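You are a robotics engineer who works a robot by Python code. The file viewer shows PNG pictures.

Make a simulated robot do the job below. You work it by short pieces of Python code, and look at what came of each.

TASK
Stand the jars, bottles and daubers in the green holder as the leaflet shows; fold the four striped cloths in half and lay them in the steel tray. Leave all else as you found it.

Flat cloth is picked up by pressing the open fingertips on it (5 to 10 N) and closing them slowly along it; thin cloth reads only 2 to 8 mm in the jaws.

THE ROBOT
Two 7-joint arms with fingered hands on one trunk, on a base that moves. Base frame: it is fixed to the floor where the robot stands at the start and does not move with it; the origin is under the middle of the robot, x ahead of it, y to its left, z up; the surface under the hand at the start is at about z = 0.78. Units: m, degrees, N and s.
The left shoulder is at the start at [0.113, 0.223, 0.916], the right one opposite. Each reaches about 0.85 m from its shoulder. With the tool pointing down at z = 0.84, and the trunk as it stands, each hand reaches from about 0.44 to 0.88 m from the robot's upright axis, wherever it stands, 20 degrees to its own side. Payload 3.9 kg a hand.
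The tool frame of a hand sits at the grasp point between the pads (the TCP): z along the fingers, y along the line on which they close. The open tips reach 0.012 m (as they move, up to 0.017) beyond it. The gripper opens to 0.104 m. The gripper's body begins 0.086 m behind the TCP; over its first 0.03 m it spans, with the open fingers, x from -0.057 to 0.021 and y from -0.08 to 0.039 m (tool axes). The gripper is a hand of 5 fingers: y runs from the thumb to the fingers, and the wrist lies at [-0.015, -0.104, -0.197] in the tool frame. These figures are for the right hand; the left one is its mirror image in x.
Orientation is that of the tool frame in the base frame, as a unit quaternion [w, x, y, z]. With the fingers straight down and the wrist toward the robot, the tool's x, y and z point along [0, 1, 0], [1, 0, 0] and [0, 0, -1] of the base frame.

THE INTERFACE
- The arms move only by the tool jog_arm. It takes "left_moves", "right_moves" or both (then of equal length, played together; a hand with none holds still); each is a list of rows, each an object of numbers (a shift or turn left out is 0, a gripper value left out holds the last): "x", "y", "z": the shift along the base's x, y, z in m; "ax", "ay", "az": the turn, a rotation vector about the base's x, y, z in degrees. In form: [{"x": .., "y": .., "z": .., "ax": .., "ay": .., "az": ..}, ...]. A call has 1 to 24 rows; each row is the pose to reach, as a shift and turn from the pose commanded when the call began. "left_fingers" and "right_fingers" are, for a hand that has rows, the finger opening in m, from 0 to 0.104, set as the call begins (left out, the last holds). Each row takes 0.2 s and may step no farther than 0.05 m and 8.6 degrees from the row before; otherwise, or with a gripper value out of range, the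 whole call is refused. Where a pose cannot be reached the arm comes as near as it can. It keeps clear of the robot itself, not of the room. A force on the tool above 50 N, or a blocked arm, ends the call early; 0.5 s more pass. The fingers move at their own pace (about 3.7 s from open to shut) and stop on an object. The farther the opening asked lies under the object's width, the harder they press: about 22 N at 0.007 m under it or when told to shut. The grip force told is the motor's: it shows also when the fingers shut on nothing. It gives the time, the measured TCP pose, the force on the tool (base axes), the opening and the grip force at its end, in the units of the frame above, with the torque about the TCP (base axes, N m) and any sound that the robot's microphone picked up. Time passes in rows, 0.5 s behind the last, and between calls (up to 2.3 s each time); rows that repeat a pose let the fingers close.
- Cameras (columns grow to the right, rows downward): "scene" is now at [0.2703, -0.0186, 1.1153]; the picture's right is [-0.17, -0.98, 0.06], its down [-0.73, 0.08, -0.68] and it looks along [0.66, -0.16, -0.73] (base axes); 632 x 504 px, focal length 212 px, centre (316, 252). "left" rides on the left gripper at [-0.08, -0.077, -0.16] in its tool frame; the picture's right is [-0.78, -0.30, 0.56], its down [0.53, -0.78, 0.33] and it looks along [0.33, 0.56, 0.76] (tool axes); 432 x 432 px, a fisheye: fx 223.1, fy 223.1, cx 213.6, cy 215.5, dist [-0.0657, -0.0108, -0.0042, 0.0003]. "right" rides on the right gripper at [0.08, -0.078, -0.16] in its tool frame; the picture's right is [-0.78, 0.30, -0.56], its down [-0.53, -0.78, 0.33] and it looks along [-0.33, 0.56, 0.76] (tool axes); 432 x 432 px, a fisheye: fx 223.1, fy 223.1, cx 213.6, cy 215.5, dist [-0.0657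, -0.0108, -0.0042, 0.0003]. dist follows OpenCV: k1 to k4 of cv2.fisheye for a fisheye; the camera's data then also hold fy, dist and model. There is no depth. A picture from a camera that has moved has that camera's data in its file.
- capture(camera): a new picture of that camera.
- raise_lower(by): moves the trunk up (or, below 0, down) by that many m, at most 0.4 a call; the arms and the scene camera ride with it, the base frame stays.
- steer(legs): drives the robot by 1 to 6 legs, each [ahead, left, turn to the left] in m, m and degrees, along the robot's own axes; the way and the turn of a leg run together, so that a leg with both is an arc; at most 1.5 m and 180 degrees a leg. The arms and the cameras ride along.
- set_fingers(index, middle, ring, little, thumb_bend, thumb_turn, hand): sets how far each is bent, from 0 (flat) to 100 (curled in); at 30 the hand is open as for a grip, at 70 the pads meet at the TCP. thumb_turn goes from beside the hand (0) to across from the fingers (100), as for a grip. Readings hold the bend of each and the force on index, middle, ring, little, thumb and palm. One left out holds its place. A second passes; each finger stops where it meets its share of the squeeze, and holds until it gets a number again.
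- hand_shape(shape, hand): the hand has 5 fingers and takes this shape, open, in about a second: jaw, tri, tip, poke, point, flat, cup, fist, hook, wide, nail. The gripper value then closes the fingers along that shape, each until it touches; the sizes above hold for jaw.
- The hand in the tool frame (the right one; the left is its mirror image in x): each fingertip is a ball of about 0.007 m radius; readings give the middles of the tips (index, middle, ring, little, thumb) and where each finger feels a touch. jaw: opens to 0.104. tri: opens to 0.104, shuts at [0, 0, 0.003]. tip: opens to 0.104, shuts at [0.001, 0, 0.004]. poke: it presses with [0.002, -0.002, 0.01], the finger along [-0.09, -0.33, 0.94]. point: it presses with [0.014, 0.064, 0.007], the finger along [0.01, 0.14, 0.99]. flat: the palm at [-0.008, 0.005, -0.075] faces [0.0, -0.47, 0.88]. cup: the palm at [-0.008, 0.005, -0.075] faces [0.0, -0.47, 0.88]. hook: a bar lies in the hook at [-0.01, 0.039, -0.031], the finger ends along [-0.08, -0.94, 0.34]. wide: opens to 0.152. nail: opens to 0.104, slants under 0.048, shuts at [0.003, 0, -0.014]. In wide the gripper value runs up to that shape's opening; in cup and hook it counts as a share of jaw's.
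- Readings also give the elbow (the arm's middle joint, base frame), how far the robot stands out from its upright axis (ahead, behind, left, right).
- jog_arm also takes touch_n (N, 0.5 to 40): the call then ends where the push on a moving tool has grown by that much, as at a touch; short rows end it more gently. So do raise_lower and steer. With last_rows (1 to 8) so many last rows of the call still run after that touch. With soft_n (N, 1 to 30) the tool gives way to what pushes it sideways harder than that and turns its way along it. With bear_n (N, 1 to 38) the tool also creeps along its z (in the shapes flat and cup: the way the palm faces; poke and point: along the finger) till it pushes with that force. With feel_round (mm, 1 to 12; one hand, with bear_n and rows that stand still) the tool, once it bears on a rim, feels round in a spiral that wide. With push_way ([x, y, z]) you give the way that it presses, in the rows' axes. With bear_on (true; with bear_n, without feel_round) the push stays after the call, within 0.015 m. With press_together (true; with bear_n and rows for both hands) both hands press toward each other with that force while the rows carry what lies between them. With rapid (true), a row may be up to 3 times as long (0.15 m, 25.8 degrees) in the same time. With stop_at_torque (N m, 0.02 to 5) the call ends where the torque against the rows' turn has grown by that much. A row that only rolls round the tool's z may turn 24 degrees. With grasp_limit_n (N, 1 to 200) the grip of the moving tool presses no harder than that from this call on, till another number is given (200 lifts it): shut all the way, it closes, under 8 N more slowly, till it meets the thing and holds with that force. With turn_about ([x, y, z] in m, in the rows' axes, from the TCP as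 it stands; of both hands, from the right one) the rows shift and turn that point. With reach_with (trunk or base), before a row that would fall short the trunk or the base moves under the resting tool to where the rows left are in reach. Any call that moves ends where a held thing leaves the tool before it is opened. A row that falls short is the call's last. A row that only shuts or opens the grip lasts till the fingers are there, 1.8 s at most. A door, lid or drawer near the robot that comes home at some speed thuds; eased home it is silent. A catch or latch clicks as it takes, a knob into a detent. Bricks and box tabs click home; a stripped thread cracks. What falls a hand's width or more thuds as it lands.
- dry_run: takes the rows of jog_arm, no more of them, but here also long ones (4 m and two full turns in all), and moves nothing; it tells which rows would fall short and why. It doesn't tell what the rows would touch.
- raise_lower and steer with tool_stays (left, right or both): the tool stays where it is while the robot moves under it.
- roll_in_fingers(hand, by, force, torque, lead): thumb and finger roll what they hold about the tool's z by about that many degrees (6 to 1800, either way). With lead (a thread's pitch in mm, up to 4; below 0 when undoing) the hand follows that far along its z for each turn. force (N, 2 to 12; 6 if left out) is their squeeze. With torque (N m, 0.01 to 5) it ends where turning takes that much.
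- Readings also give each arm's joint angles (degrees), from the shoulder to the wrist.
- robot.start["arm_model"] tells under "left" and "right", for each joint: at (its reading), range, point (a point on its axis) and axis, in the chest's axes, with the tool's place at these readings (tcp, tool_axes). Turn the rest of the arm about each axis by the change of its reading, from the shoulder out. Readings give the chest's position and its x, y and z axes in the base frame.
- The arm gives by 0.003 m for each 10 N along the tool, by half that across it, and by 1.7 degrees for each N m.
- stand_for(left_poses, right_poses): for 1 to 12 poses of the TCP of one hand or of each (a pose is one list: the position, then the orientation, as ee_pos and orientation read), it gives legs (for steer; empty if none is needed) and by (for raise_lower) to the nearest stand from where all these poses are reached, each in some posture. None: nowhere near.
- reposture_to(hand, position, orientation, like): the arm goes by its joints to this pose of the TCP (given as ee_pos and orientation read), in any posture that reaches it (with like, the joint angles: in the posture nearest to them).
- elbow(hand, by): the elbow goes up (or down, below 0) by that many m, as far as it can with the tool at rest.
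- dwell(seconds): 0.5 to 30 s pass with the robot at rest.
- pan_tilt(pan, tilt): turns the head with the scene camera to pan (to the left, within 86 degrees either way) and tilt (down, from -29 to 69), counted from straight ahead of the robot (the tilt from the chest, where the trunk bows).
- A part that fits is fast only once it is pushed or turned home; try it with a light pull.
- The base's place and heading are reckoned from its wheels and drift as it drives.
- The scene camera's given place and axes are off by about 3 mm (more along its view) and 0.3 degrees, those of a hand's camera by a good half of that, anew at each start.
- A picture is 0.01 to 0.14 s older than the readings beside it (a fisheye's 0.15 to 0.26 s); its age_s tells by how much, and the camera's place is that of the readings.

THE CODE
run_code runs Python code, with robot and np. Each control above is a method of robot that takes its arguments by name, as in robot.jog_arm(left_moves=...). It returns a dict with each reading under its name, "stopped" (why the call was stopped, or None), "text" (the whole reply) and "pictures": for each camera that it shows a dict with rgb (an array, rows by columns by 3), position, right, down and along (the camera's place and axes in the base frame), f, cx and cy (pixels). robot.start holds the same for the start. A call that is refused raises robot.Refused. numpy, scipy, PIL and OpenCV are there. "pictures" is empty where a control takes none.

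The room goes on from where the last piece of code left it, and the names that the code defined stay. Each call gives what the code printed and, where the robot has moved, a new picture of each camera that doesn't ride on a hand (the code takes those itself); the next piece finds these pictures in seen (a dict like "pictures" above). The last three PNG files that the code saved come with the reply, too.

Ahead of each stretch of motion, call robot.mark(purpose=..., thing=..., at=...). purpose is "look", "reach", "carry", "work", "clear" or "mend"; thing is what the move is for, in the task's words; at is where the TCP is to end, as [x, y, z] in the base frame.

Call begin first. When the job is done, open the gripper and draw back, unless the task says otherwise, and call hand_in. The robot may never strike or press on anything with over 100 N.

Request:
begin()

```text
The code runs in /workdir/runs/start0.
time: 0.0
left_ee_pos: [0.5031, -0.0291, 0.9654]
left_orientation: [-0.001, 0.707, 0.707, 0.0]
left_contact_force: [0.0, 0.0, 0.0]
left_ft_torque: [0.0, 0.0, 0.0]
left_opening: 0.1037
left_grasp_force: 0.0
left_shape: jaw
left_bend: [30.0, 30.0, 30.0, 30.0, 30.0, 97.0]
left_finger forces: [0.0, 0.0, 0.1, 0.0, 0.0, 0.0]
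left_fingertips: [[-0.0058, 0.0587, 0.0025], [0.0114, 0.0581, 0.0037], [0.0282, 0.06, -0.0002], [0.0428, 0.0569, -0.0192], [-0.0004, -0.0584, 0.0021]]
left_joint angles: [146.6, 14.2, -82.8, 98.0, 89.1, -96.9, 83.7]
left_elbow: [0.376, 0.284, 1.104]
right_ee_pos: [0.4194, -0.4352, 0.9792]
right_orientation: [-0.002, 0.707, 0.707, -0.001]
right_contact_force: [0.0, 0.0, 0.0]
right_ft_torque: [0.0, 0.0, 0.0]
right_opening: 0.1037
right_grasp_force: 0.1
right_shape: jaw
right_bend: [30.0, 30.0, 30.0, 30.0, 30.0, 97.0]
right_finger forces: [0.0, 0.0, 0.0, 0.0, 0.0, 0.0]
right_fingertips: [[0.0056, 0.0583, 0.0025], [-0.0106, 0.0592, 0.004], [-0.0282, 0.0586, 0.0003], [-0.0432, 0.0579, -0.0193], [0.0001, -0.0593, 0.0013]]
right_joint angles: [55.4, 117.3, -1.6, 108.8, 114.8, -77.3, 16.3]
right_elbow: [0.046, -0.514, 1.052]
trunk travel left (down, up): [-0.065, 0.326]
robot x, y, heading: [-0.003, -0.0014, 0.0]
stands out: [0.58, 0.45, 0.34, 0.59]
chest position: [0.0782, -0.0018, 0.9302]
chest axes: [[0.9297, 0.0007, -0.3683], [0.0, 1.0, 0.0019], [0.3683, -0.0018, 0.9297]]
head pan, tilt: [-10.3, 26.1]
at 0 s; pictures: scene
```

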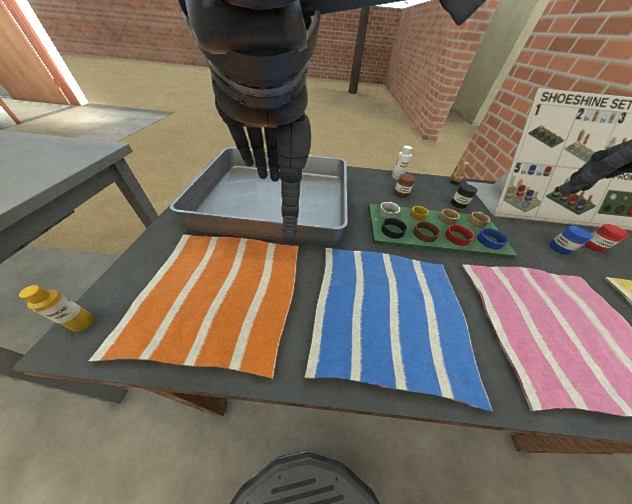

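```python
from PIL import Image
import cv2, json
print(robot.start.keys())
print(json.dumps(robot.start['arm_model'],default=lambda o: np.array(o).tolist()))
def save(p,name,s=2,crop=None):
    im=Image.fromarray(p['rgb'])
    if crop: im=im.crop(crop)
    im=im.resize((int(im.width*s),int(im.height*s)),Image.LANCZOS); im.save(name)
P0=robot.start['pictures']['scene']
print({k:v for k,v in P0.items() if k!='rgb'})
save(P0,'s0.png',2.5)
L0=robot.capture(camera='left'); R0=robot.capture(camera='right')
print(L0.keys())
L0=L0['pictures']['left'];R0=R0['pictures']['right']
print({k:v for k,v in L0.items() if k!='rgb'})
save(L0,'l0.png',2.5);save(R0,'r0.png',2.5)
```

```text
dict_keys(['stopped', 'text', 'time', 'left_ee_pos', 'left_orientation', 'left_contact_force', 'left_ft_torque', 'left_opening', 'left_grasp_force', 'left_shape', 'left_bend', 'left_finger forces', 'left_fingertips', 'left_joint angles', 'left_elbow', 'right_ee_pos', 'right_orientation', 'right_contact_force', 'right_ft_torque', 'right_opening', 'right_grasp_force', 'right_shape', 'right_bend', 'right_finger forces', 'right_fingertips', 'right_joint angles', 'right_elbow', 'trunk travel left (down, up)', 'robot x, y, heading', 'stands out', 'chest position', 'chest axes', 'head pan, tilt', 'pictures', 'arm_model'])
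{"left": {"at": [146.55, 14.17, -82.8, 98.01, 89.07, -96.89, 83.72], "range": [[-66.0, 170.0], [-23.0, 147.0], [-147.0, 147.0], [2.0, 144.0], [-164.0, 164.0], [-115.0, 115.0], [-172.0, 172.0]], "point": [[0.038, 0.1553, -0.0002], [0.038, 0.2248, -0.0003], [0.0904, 0.249, 0.0793], [0.2131, 0.2861, 0.2704], [0.2193, 0.1929, 0.3025], [0.2097, -0.0099, 0.335], [0.2567, -0.01, 0.3064]], "axis": [[-0.0007, -1.0, 0.0018], [-0.8356, 0.0016, 0.5494], [-0.5328, -0.2459, -0.8097], [0.8458, -0.123, -0.5192], [0.0464, 0.9863, -0.1581], [-0.5177, -0.1116, -0.8483], [-0.8537, 0.0019, 0.5208]], "slides": [false, false, false, false, false, false, false], "tcp": [0.3795, -0.0254, 0.1901], "tool_axes": [[0.0005, 1.0, -0.0029], [0.9297, 0.0006, 0.3684], [0.3684, -0.0029, -0.9297]]}, "right": {"at": [55.43, 117.34, -1.64, 108.81, 114.83, -77.29, 16.31], "range": [[-66.0, 170.0], [-23.0, 147.0], [-147.0, 147.0], [2.0, 144.0], [-164.0, 164.0], [-115.0, 115.0], [-172.0, 172.0]], "point": [[0.0377, -0.1518, 0.0003], [0.0377, -0.2213, 0.0005], [0.0004, -0.3085, 0.0262], [-0.0749, -0.5123, 0.1023], [-0.0127, -0.5026, 0.1785], [0.1266, -0.4461, 0.3188], [0.1735, -0.4462, 0.2901]], "axis": [[-0.0007, -1.0, 0.0018], [-0.5657, -0.0011, -0.8246], [-0.3793, -0.8876, 0.2614], [-0.7157, 0.4605, 0.525], [0.6774, 0.2748, 0.6824], [0.1463, -0.9594, 0.2411], [0.8523, -0.0014, -0.523]], "slides": [false, false, false, false, false, false, false], "tcp": [0.296, -0.4315, 0.1734], "tool_axes": [[0.0006, 1.0, -0.0017], [0.9306, 0.0, 0.3659], [0.3659, -0.0018, -0.9306]]}}
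{'position': array([ 0.2703, -0.0186,  1.1153]), 'right': array([-0.1666, -0.9839,  0.0641]), 'down': array([-0.733 ,  0.0801, -0.6755]), 'along': array([ 0.6595, -0.1596, -0.7346]), 'f': 211.8, 'cx': 316.0, 'cy': 252.0, 'age_s': 0.087}
dict_keys(['stopped', 'text', 'taken', 'pictures'])
{'position': array([ 0.4259, -0.1101,  1.1264]), 'right': array([-0.2974, -0.7761, -0.556 ]), 'down': array([-0.778 ,  0.5346, -0.33  ]), 'along': array([ 0.5533,  0.3345, -0.7628]), 'f': 223.1, 'cx': 213.6, 'cy': 215.5, 'fy': 223.1, 'dist': array([-0.0657, -0.0108, -0.0042,  0.0003]), 'model': 'fisheye', 'age_s': 0.21}
at 0 s; pictures: s0.png, l0.png, r0.png
```

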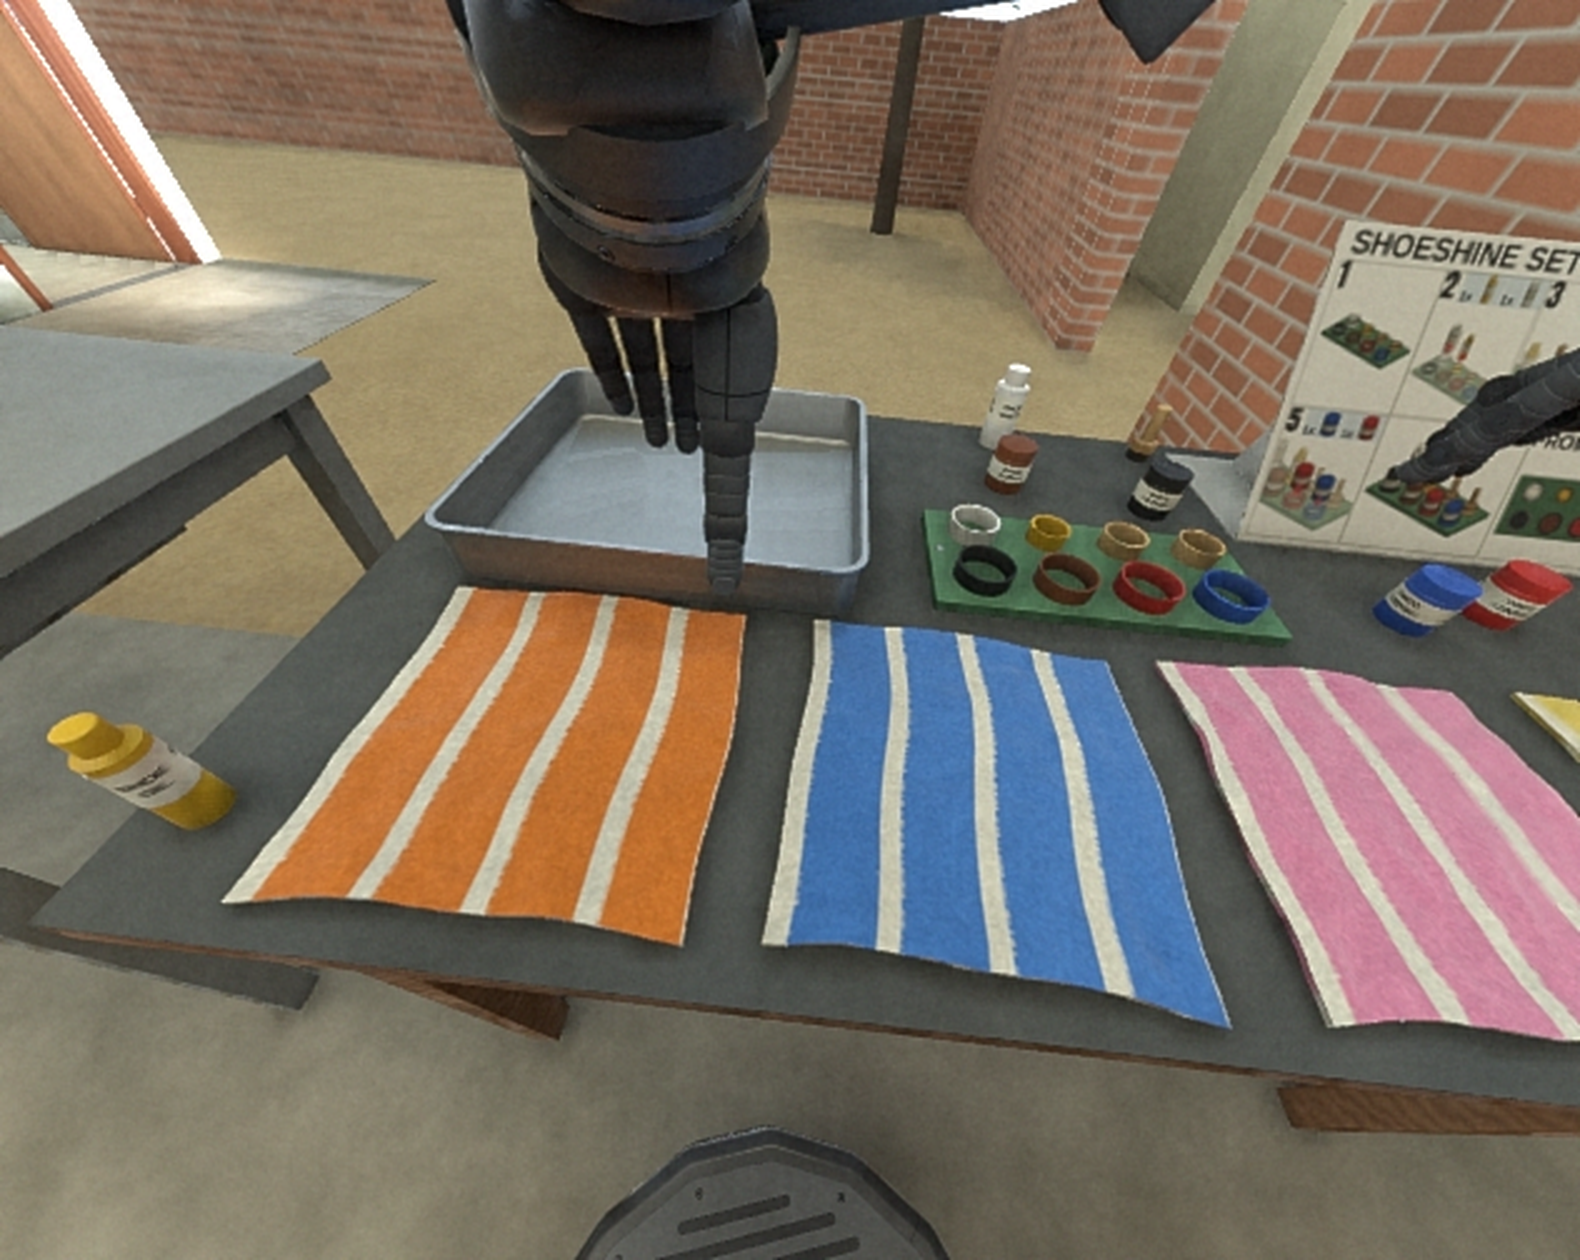

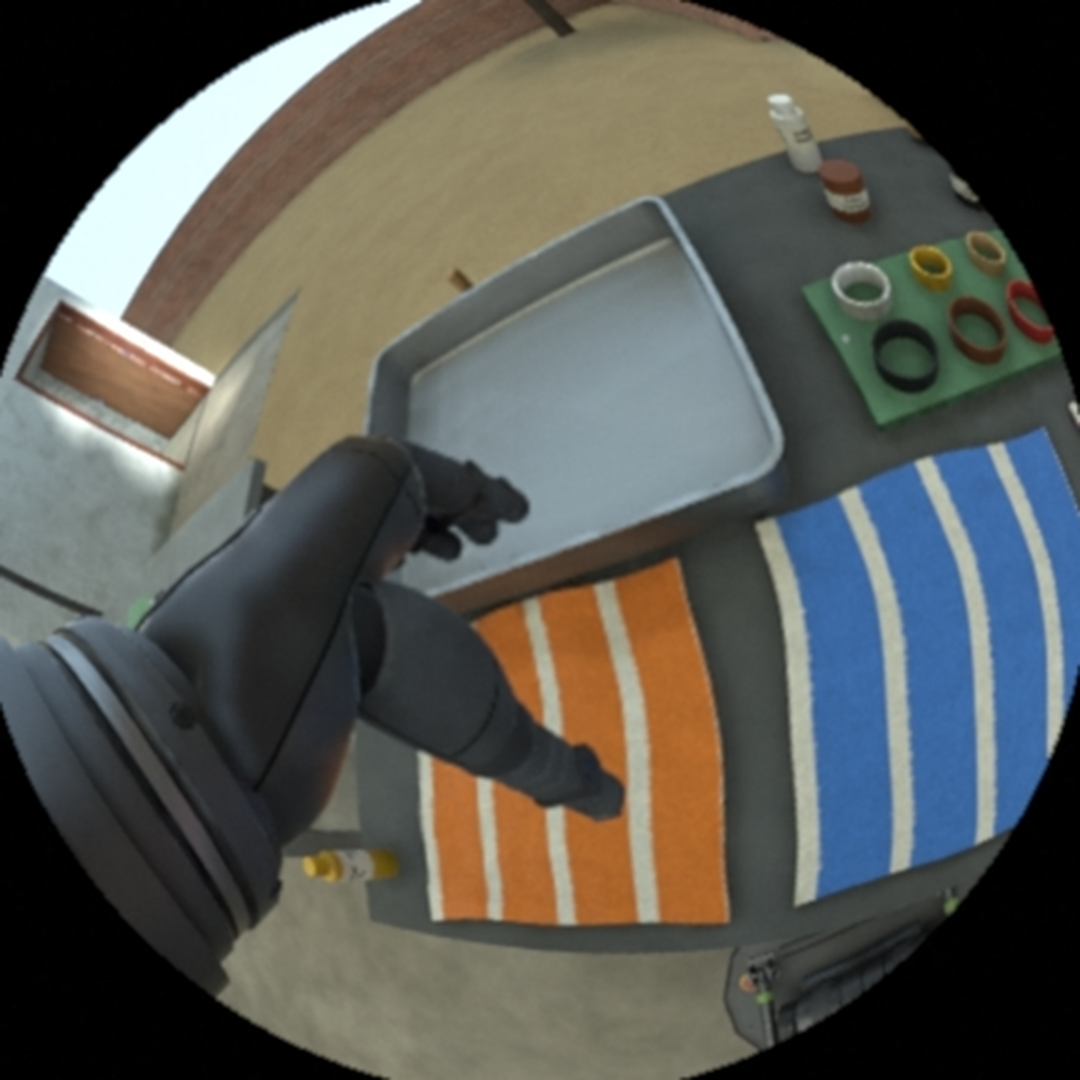

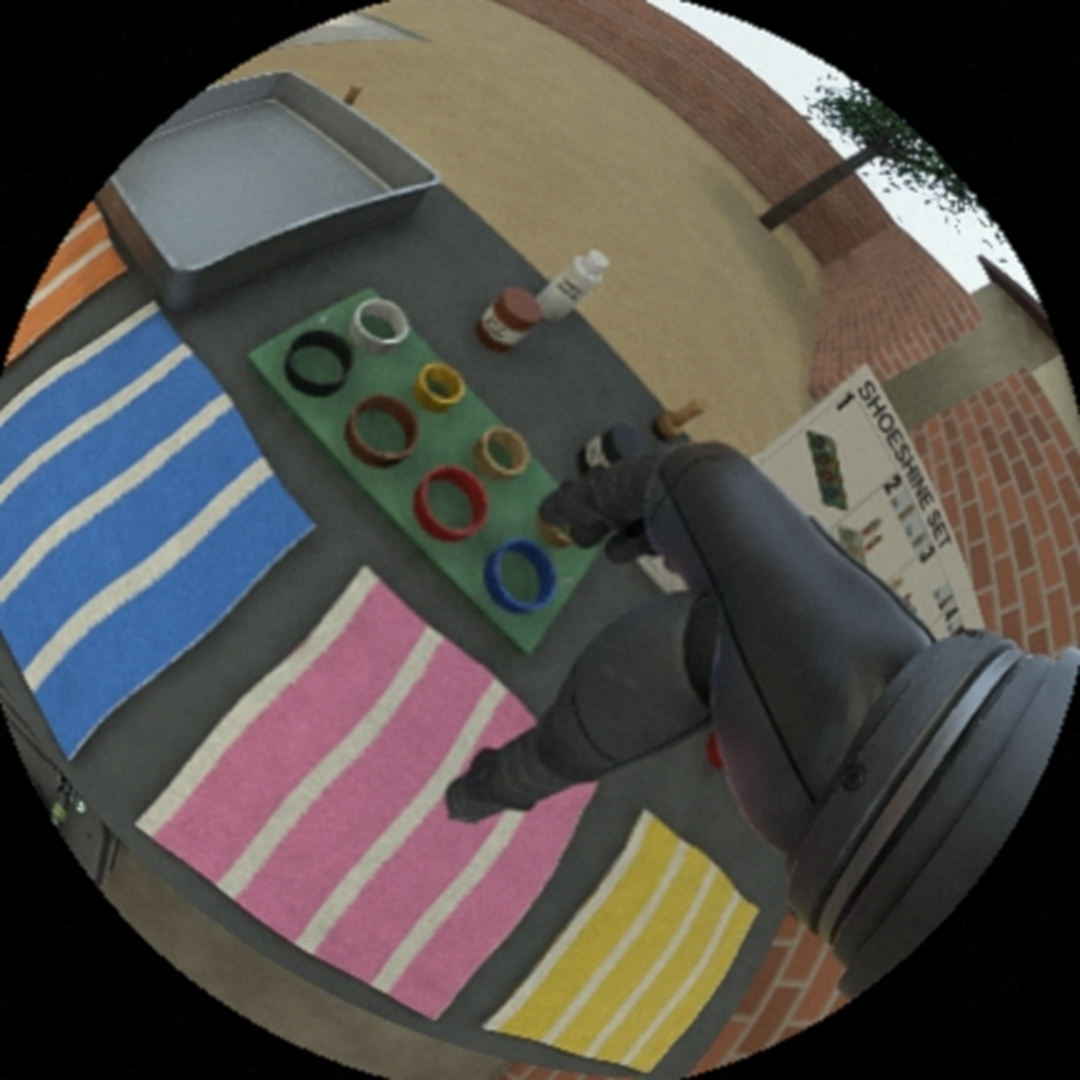

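```python
robot.mark(purpose="look",thing="leaflet",at=[0.4194,-0.4352,0.9792])
r=robot.pan_tilt(pan=-45,tilt=15)
print(r['text'])
P1=robot.capture(camera='scene')['pictures']['scene']
print({k:v for k,v in P1.items() if k!='rgb'})
save(P1,'s1.png',2.5)
```

```text
time: 1.4
left_ee_pos: [0.5033, -0.029, 0.9652]
left_orientation: [-0.002, 0.707, 0.707, -0.001]
left_contact_force: [0.1, 0.0, 0.0]
left_ft_torque: [-0.01, 0.0, 0.0]
left_opening: 0.1037
left_grasp_force: 0.1
left_shape: jaw
left_bend: [30.0, 30.0, 30.0, 30.0, 30.0, 97.0]
left_finger forces: [0.0, 0.1, 0.0, 0.0, 0.0, 0.0]
left_fingertips: [[-0.0058, 0.0587, 0.0025], [0.0114, 0.0581, 0.0037], [0.0282, 0.06, -0.0002], [0.0428, 0.0569, -0.0192], [-0.0004, -0.0584, 0.0021]]
left_joint angles: [146.5, 14.2, -82.8, 97.9, 89.1, -96.9, 83.6]
left_elbow: [0.376, 0.284, 1.104]
right_ee_pos: [0.4196, -0.435, 0.9788]
right_orientation: [-0.003, 0.707, 0.707, -0.001]
right_contact_force: [-0.2, 0.0, 0.1]
right_ft_torque: [0.0, -0.03, 0.0]
right_opening: 0.1037
right_grasp_force: 0.2
right_shape: jaw
right_bend: [30.0, 30.0, 30.0, 30.0, 30.0, 97.0]
right_finger forces: [0.0, 0.1, 0.0, 0.1, 0.0, 0.0]
right_fingertips: [[0.0056, 0.0583, 0.0025], [-0.0106, 0.0592, 0.004], [-0.0282, 0.0586, 0.0003], [-0.0432, 0.0579, -0.0193], [0.0001, -0.0593, 0.0013]]
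right_joint angles: [55.3, 117.3, -1.6, 108.8, 114.8, -77.3, 16.4]
right_elbow: [0.047, -0.514, 1.052]
trunk travel left (down, up): [-0.065, 0.326]
robot x, y, heading: [-0.003, -0.0014, 0.0]
stands out: [0.58, 0.45, 0.34, 0.59]
chest position: [0.0782, -0.0018, 0.9302]
chest axes: [[0.9297, 0.0007, -0.3683], [0.0, 1.0, 0.002], [0.3683, -0.0018, 0.9297]]
head pan, tilt: [-45.0, 15.1]
{'position': array([ 0.2542, -0.0683,  1.1408]), 'right': array([-0.6579, -0.7071,  0.2592]), 'down': array([-0.5267,  0.1859, -0.8295]), 'along': array([ 0.5384, -0.6822, -0.4948]), 'f': 211.8, 'cx': 316.0, 'cy': 252.0, 'age_s': 0.088}
at 1 s; pictures: scene, s1.png
```

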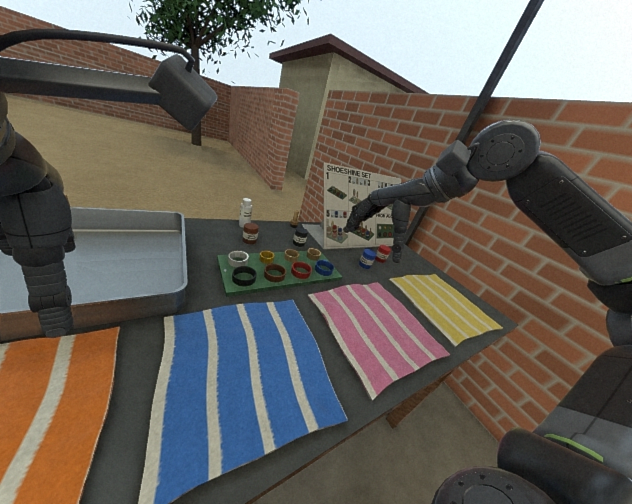

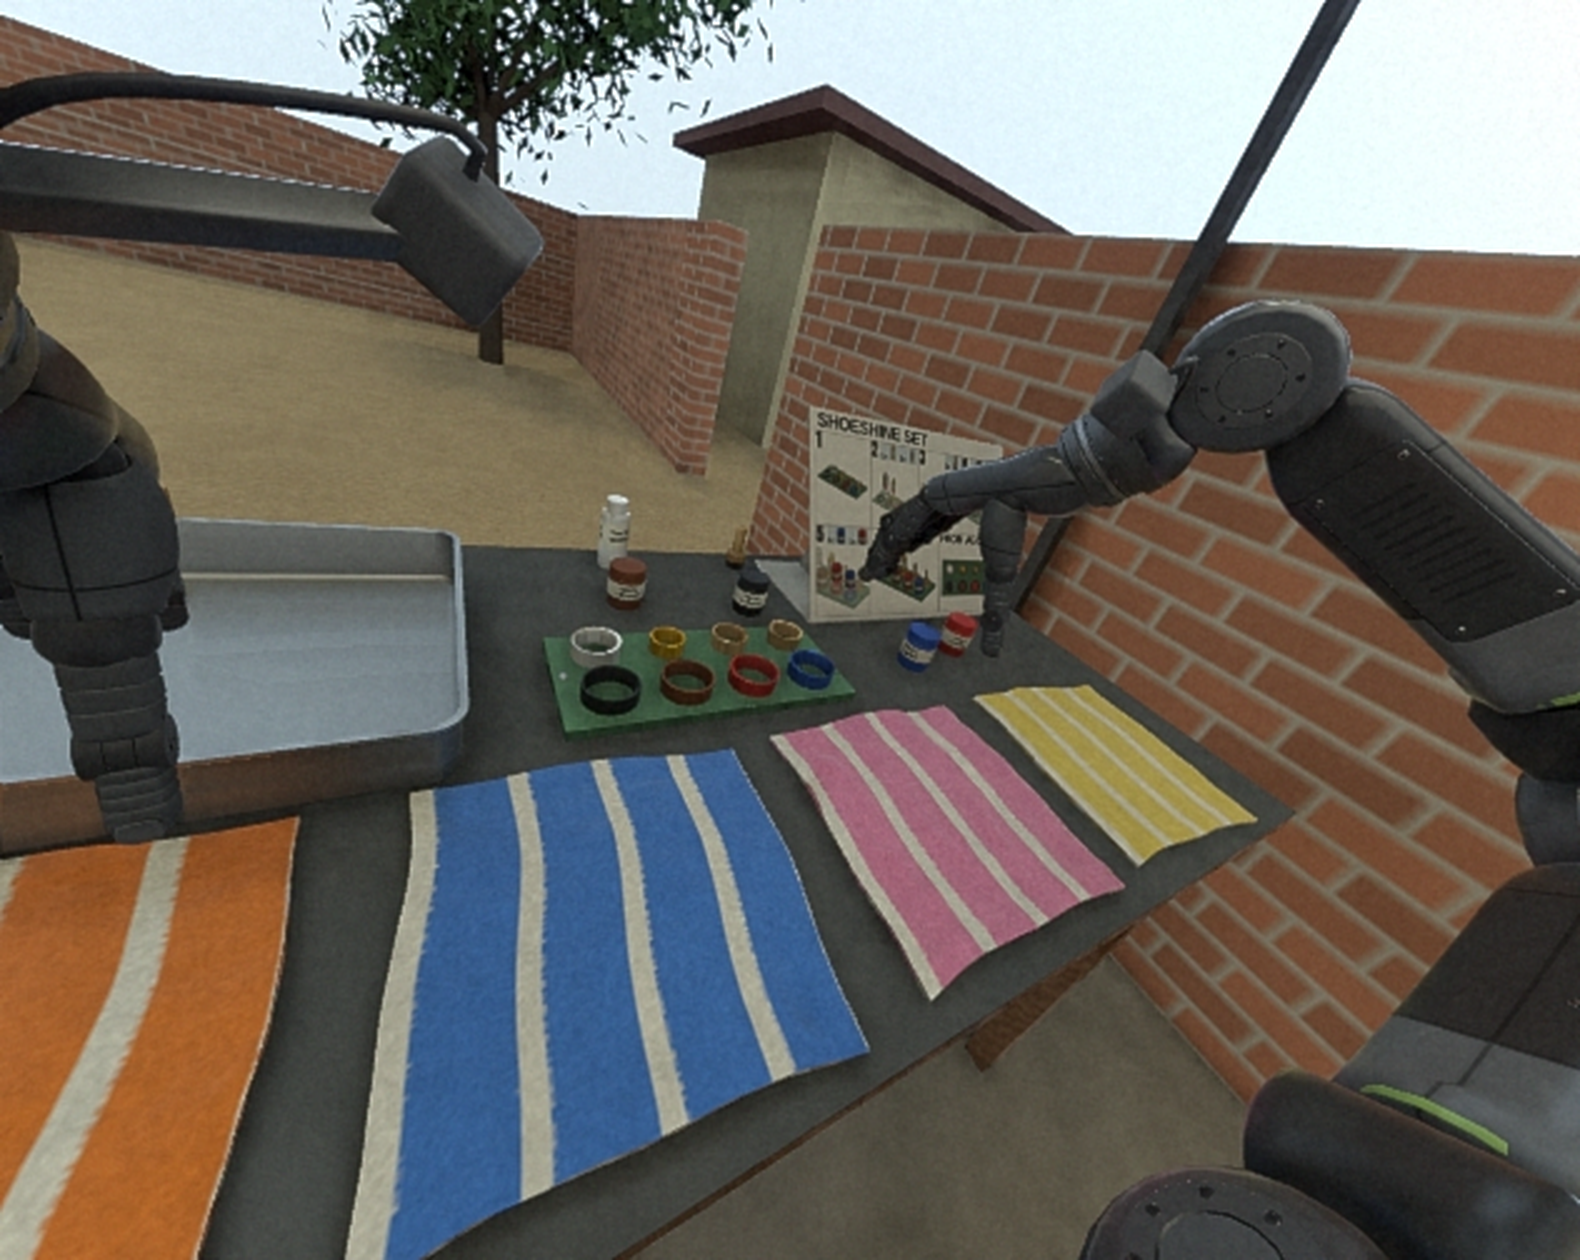

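```python
from scipy.spatial.transform import Rotation as Rot
from PIL import ImageDraw
def ray(p,u,v):
    if p.get('model')=='fisheye':
        K=np.array([[p['f'],0,p['cx']],[0,p['fy'],p['cy']],[0,0,1]])
        x=(u-p['cx'])/p['f'];y=(v-p['cy'])/p['fy'];td=np.hypot(x,y);k=p['dist'];t=td
        for i in range(30):
            g=t*(1+k[0]*t**2+k[1]*t**4+k[2]*t**6+k[3]*t**8)-td
            t-=g/(1+3*k[0]*t**2+5*k[1]*t**4+7*k[2]*t**6+9*k[3]*t**8)
        c=np.array([np.sin(t)*x/max(td,1e-9),np.sin(t)*y/max(td,1e-9),np.cos(t)])
    else:
        c=np.array([(u-p['cx'])/p['f'],(v-p['cy'])/p['f'],1])
    d=c[0]*p['right']+c[1]*p['down']+c[2]*p['along']
    return d/np.linalg.norm(d)
def proj(p,X):
    X=np.atleast_2d(np.array(X,float))-p['position']
    c=np.stack([X@p['right'],X@p['down'],X@p['along']],1)
    if p.get('model')=='fisheye':
        rr=np.hypot(c[:,0],c[:,1]);t=np.arctan2(rr,c[:,2]);k=p['dist']
        td=t*(1+k[0]*t**2+k[1]*t**4+k[2]*t**6+k[3]*t**8)
        o=np.stack([p['cx']+p['f']*td*c[:,0]/rr,p['cy']+p['fy']*td*c[:,1]/rr],1)
    else:
        o=np.stack([p['cx']+p['f']*c[:,0]/c[:,2],p['cy']+p['f']*c[:,1]/c[:,2]],1)
    return o if len(o)>1 else o[0]
def onz(p,u,v,z=0.78):
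    d=ray(p,u,v);return p['position']+d*(z-p['position'][2])/d[2]
def tri(obs):
    A=np.zeros((3,3));b=np.zeros(3)
    for p,u,v in obs:
        d=ray(p,u,v);M=np.eye(3)-np.outer(d,d);A+=M;b+=M@p['position']
    X=np.linalg.solve(A,b)
    return X,[np.round(proj(p,X)-[u,v],1) for p,u,v in obs]
def crop(p,box,s,name=None,grid=10,pts=None,gamma=1.0):
    a=p['rgb']
    if gamma!=1: a=(255*(a/255.)**gamma).astype(np.uint8)
    im=Image.fromarray(a).crop(box);im=im.resize((int(im.width*s),int(im.height*s)),Image.BICUBIC)
    d=ImageDraw.Draw(im)
    if grid:
        for u in range((box[0]//grid+1)*grid,box[2],grid):
            x=(u-box[0]+.5)*s;d.line([x,0,x,8],fill=(255,255,0));d.text((x-8,9),str(u),fill=(255,255,0))
        for v in range((box[1]//grid+1)*grid,box[3],grid):
            y=(v-box[1]+.5)*s;d.line([0,y,8,y],fill=(255,255,0));d.text((10,y-5),str(v),fill=(255,255,0))
    if pts is not None:
        for q in np.atleast_2d(pts):
            x=(q[0]-box[0]+.5)*s;y=(q[1]-box[1]+.5)*s;d.ellipse([x-1.5,y-1.5,x+1.5,y+1.5],fill=(255,0,255))
    if name: im.save(name)
    return im
np.set_printoptions(precision=4,suppress=True,linewidth=160)
crop(P0,(485,80,632,230),8,'a.png',grid=0)
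crop(P1,(315,155,415,255),11,'b.png',grid=0)
k=2.5
pt=lambda x,y:(x/k-.5,y/k-.5)
for n,o in {'blueFL':[(P0,*pt(815,620)),(P1,*pt(411,792)),(L0,*pt(755,523)),(R0,*pt(154,301))],
 'blueFR':[(P0,*pt(1108,661)),(P1,*pt(734,749)),(L0,*pt(1046,429)),(R0,*pt(315,524))],
 'holderNL':[(P0,*pt(936,602)),(P1,*pt(566,733)),(L0,*pt(881,423)),(R0,*pt(248,355))],
 'whitetop':[(P0,*pt(1019,368)),(P1,*pt(618,498)),(L0,*pt(780,100)),(R0,*pt(600,258))],
 'browntop':[(P0,*pt(1018,445)),(P1,*pt(628,566)),(L0,*pt(842,172)),(R0,*pt(520,304))],
 'dauber2top':[(L0,*pt(456,272)),(R0,*pt(356,88))],
 'dauber1top':[(P0,*pt(1165,407)),(P1,*pt(742,529)),(R0,*pt(700,406))],
 'yeltop':[(P0,*pt(73,727)),(L0,*pt(310,867))],
 'leafTL':[(P0,*pt(1346,221)),(P1,*pt(811,407)),(R0,*pt(865,365))],
 'bluetop':[(P0,*pt(1452,582)),(P1,*pt(924,629))],
 'redtop':[(P0,*pt(1540,579)),(P1,*pt(962,620))],
 'blacktop':[(P0,*pt(1170,470)),(P1,*pt(754,575))],
 'trayNR':[(P0,*pt(862,568)),(P1,*pt(462,718)),(L0,*pt(777,462)),(R0,*pt(183,268))],
 }.items(): print(n,*tri(o))
```

```text
blueFL [ 0.582  -0.1136  0.782 ] [array([-0.3, -0.5]), array([-0.1, -0.2]), array([0.7, 1. ]), array([ 0.4, -0. ])]
blueFR [ 0.5024 -0.3518  0.7865] [array([0.1, 0.1]), array([-0.2, -0.5]), array([-0.2,  0.2]), array([-0.1,  0.6])]
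holderNL [ 0.5866 -0.2285  0.7879] [array([ 0.4, -0.4]), array([ 0. , -0.5]), array([-0.5,  1.4]), array([0.3, 0.4])]
whitetop [ 0.8882 -0.4239  0.8744] [array([0.4, 0. ]), array([-0.1,  0.3]), array([-0.3, -0.1]), array([ 0.1, -0.2])]
browntop [ 0.7815 -0.3878  0.8321] [array([ 0.4, -0.2]), array([ 0.3, -0.1]), array([-0.4,  0.5]), array([0.1, 0. ])]
dauber2top [ 0.9888 -0.0154  0.8493] [array([0.4, 0.5]), array([ 0.4, -0.4])]
dauber1top [ 0.8413 -0.6146  0.8422] [array([-0.3,  0.9]), array([ 0.1, -0.4]), array([ 0.2, -0.4])]
yeltop [0.4685 0.2947 0.8684] [array([-1.3, -0.7]), array([0.6, 0.1])]
leafTL [ 0.8023 -0.6527  1.0418] [array([0.1, 0.4]), array([-0.2, -0.2]), array([ 0.1, -0. ])]
bluetop [ 0.5154 -0.6711  0.8403] [array([-0.1, -1.2]), array([0.2, 0.8])]
redtop [ 0.5065 -0.756   0.8435] [array([-0.2, -0.9]), array([0.2, 0.5])]
blacktop [ 0.7309 -0.5538  0.8243] [array([-0. , -0.1]), array([0. , 0.1])]
trayNR [ 0.5799 -0.1462  0.8413] [array([-0.3, -0.6]), array([-1.5,  0.4]), array([ 1.7, -0.3]), array([-0. ,  0.2])]
at 1 s; pictures: a.png, b.png
```

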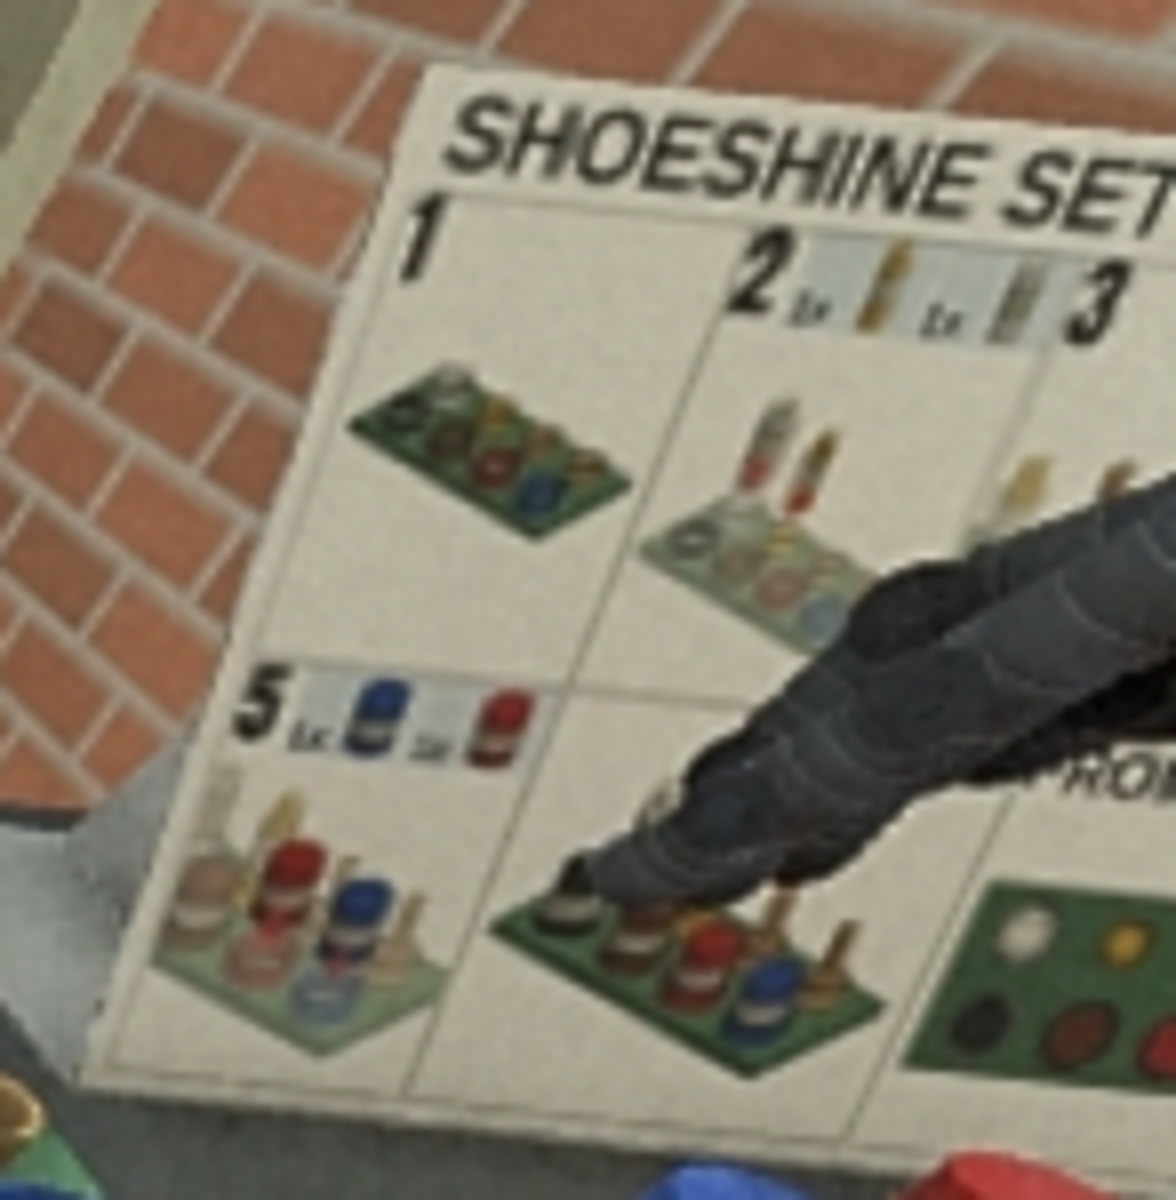

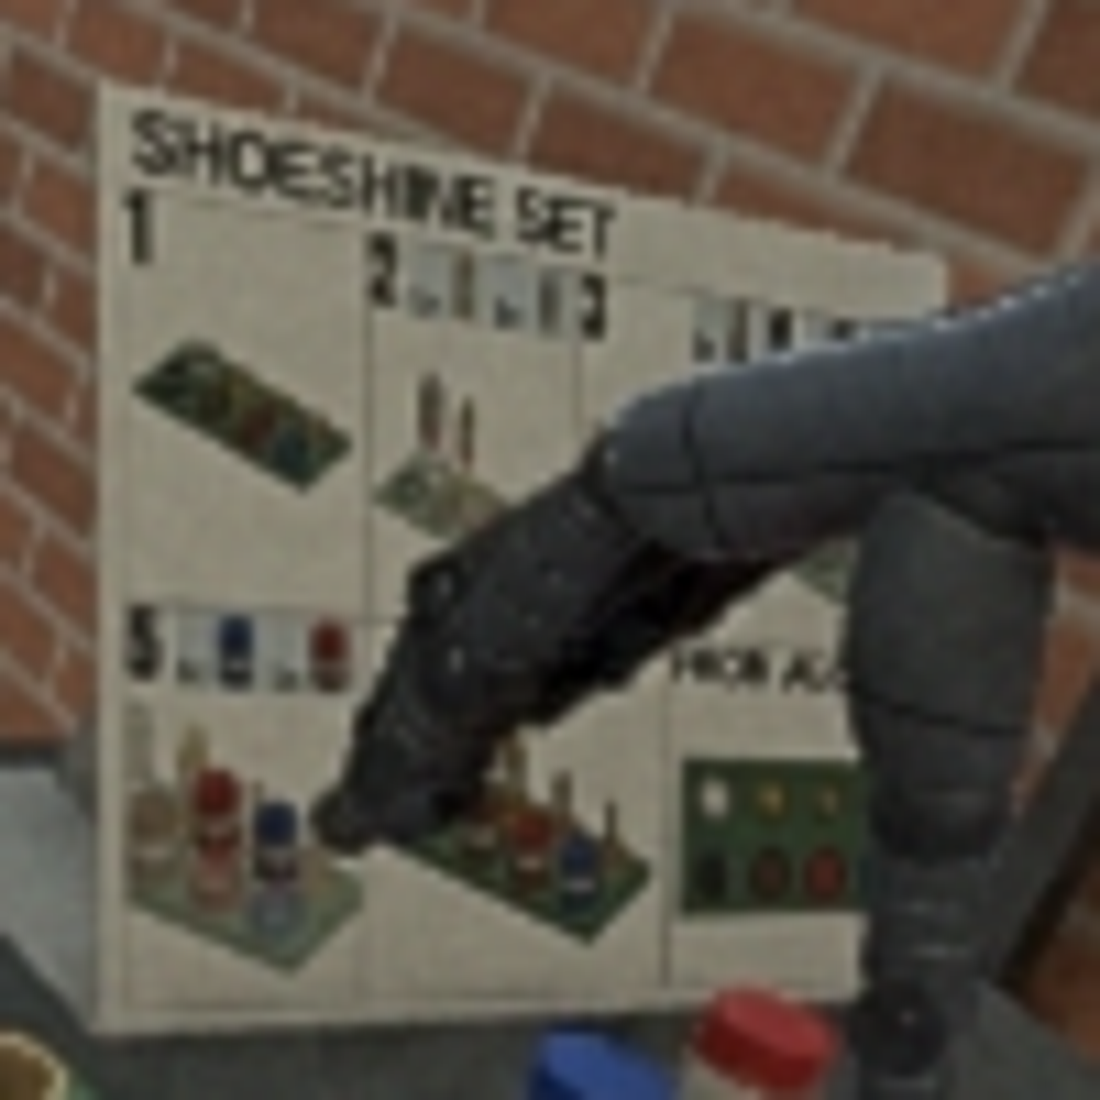

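```python
def ortho(p,xr,yr,z=0.78,res=0.001,name=None,grid=0.1,gamma=1.0):
    xs=np.arange(xr[1],xr[0],-res);ys=np.arange(yr[1],yr[0],-res)
    X,Y=np.meshgrid(xs,ys,indexing='ij')
    W=np.stack([X.ravel(),Y.ravel(),np.full(X.size,z)],1)
    uv=proj(p,W).astype(np.float32)
    bad=((W-p['position'])@p['along'])<0.02
    uv[bad]=-10
    a=cv2.remap(p['rgb'],uv[:,0].reshape(X.shape),uv[:,1].reshape(X.shape),cv2.INTER_CUBIC)
    if gamma!=1: a=(255*(a/255.)**gamma).astype(np.uint8)
    if name is None: return a
    im=Image.fromarray(a);d=ImageDraw.Draw(im)
    if grid:
      for x in np.arange(np.ceil(xr[0]/grid)*grid,xr[1],grid):
        r=(xr[1]-x)/res;d.text((2,r-5),'%.2f'%x,fill=(255,255,0))
        for y in np.arange(np.ceil(yr[0]/grid)*grid,yr[1],grid):
            c=(yr[1]-y)/res;d.line([c-3,r,c+3,r],fill=(255,255,0));d.line([c,r-3,c,r+3],fill=(255,255,0))
      for y in np.arange(np.ceil(yr[0]/grid)*grid,yr[1],grid):
        d.text(((yr[1]-y)/res-12,2),'%.2f'%y,fill=(255,255,0))
    im.save(name);return im
ortho(P0,(0.1,1.15),(-1.05,0.45),name='a.png')
ortho(P1,(0.0,1.15),(-1.05,0.45),name='b.png')
ortho(L0,(0.1,1.15),(-1.05,0.45),name='c.png')
```

```text
at 1 s; pictures: a.png, b.png, c.png
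```

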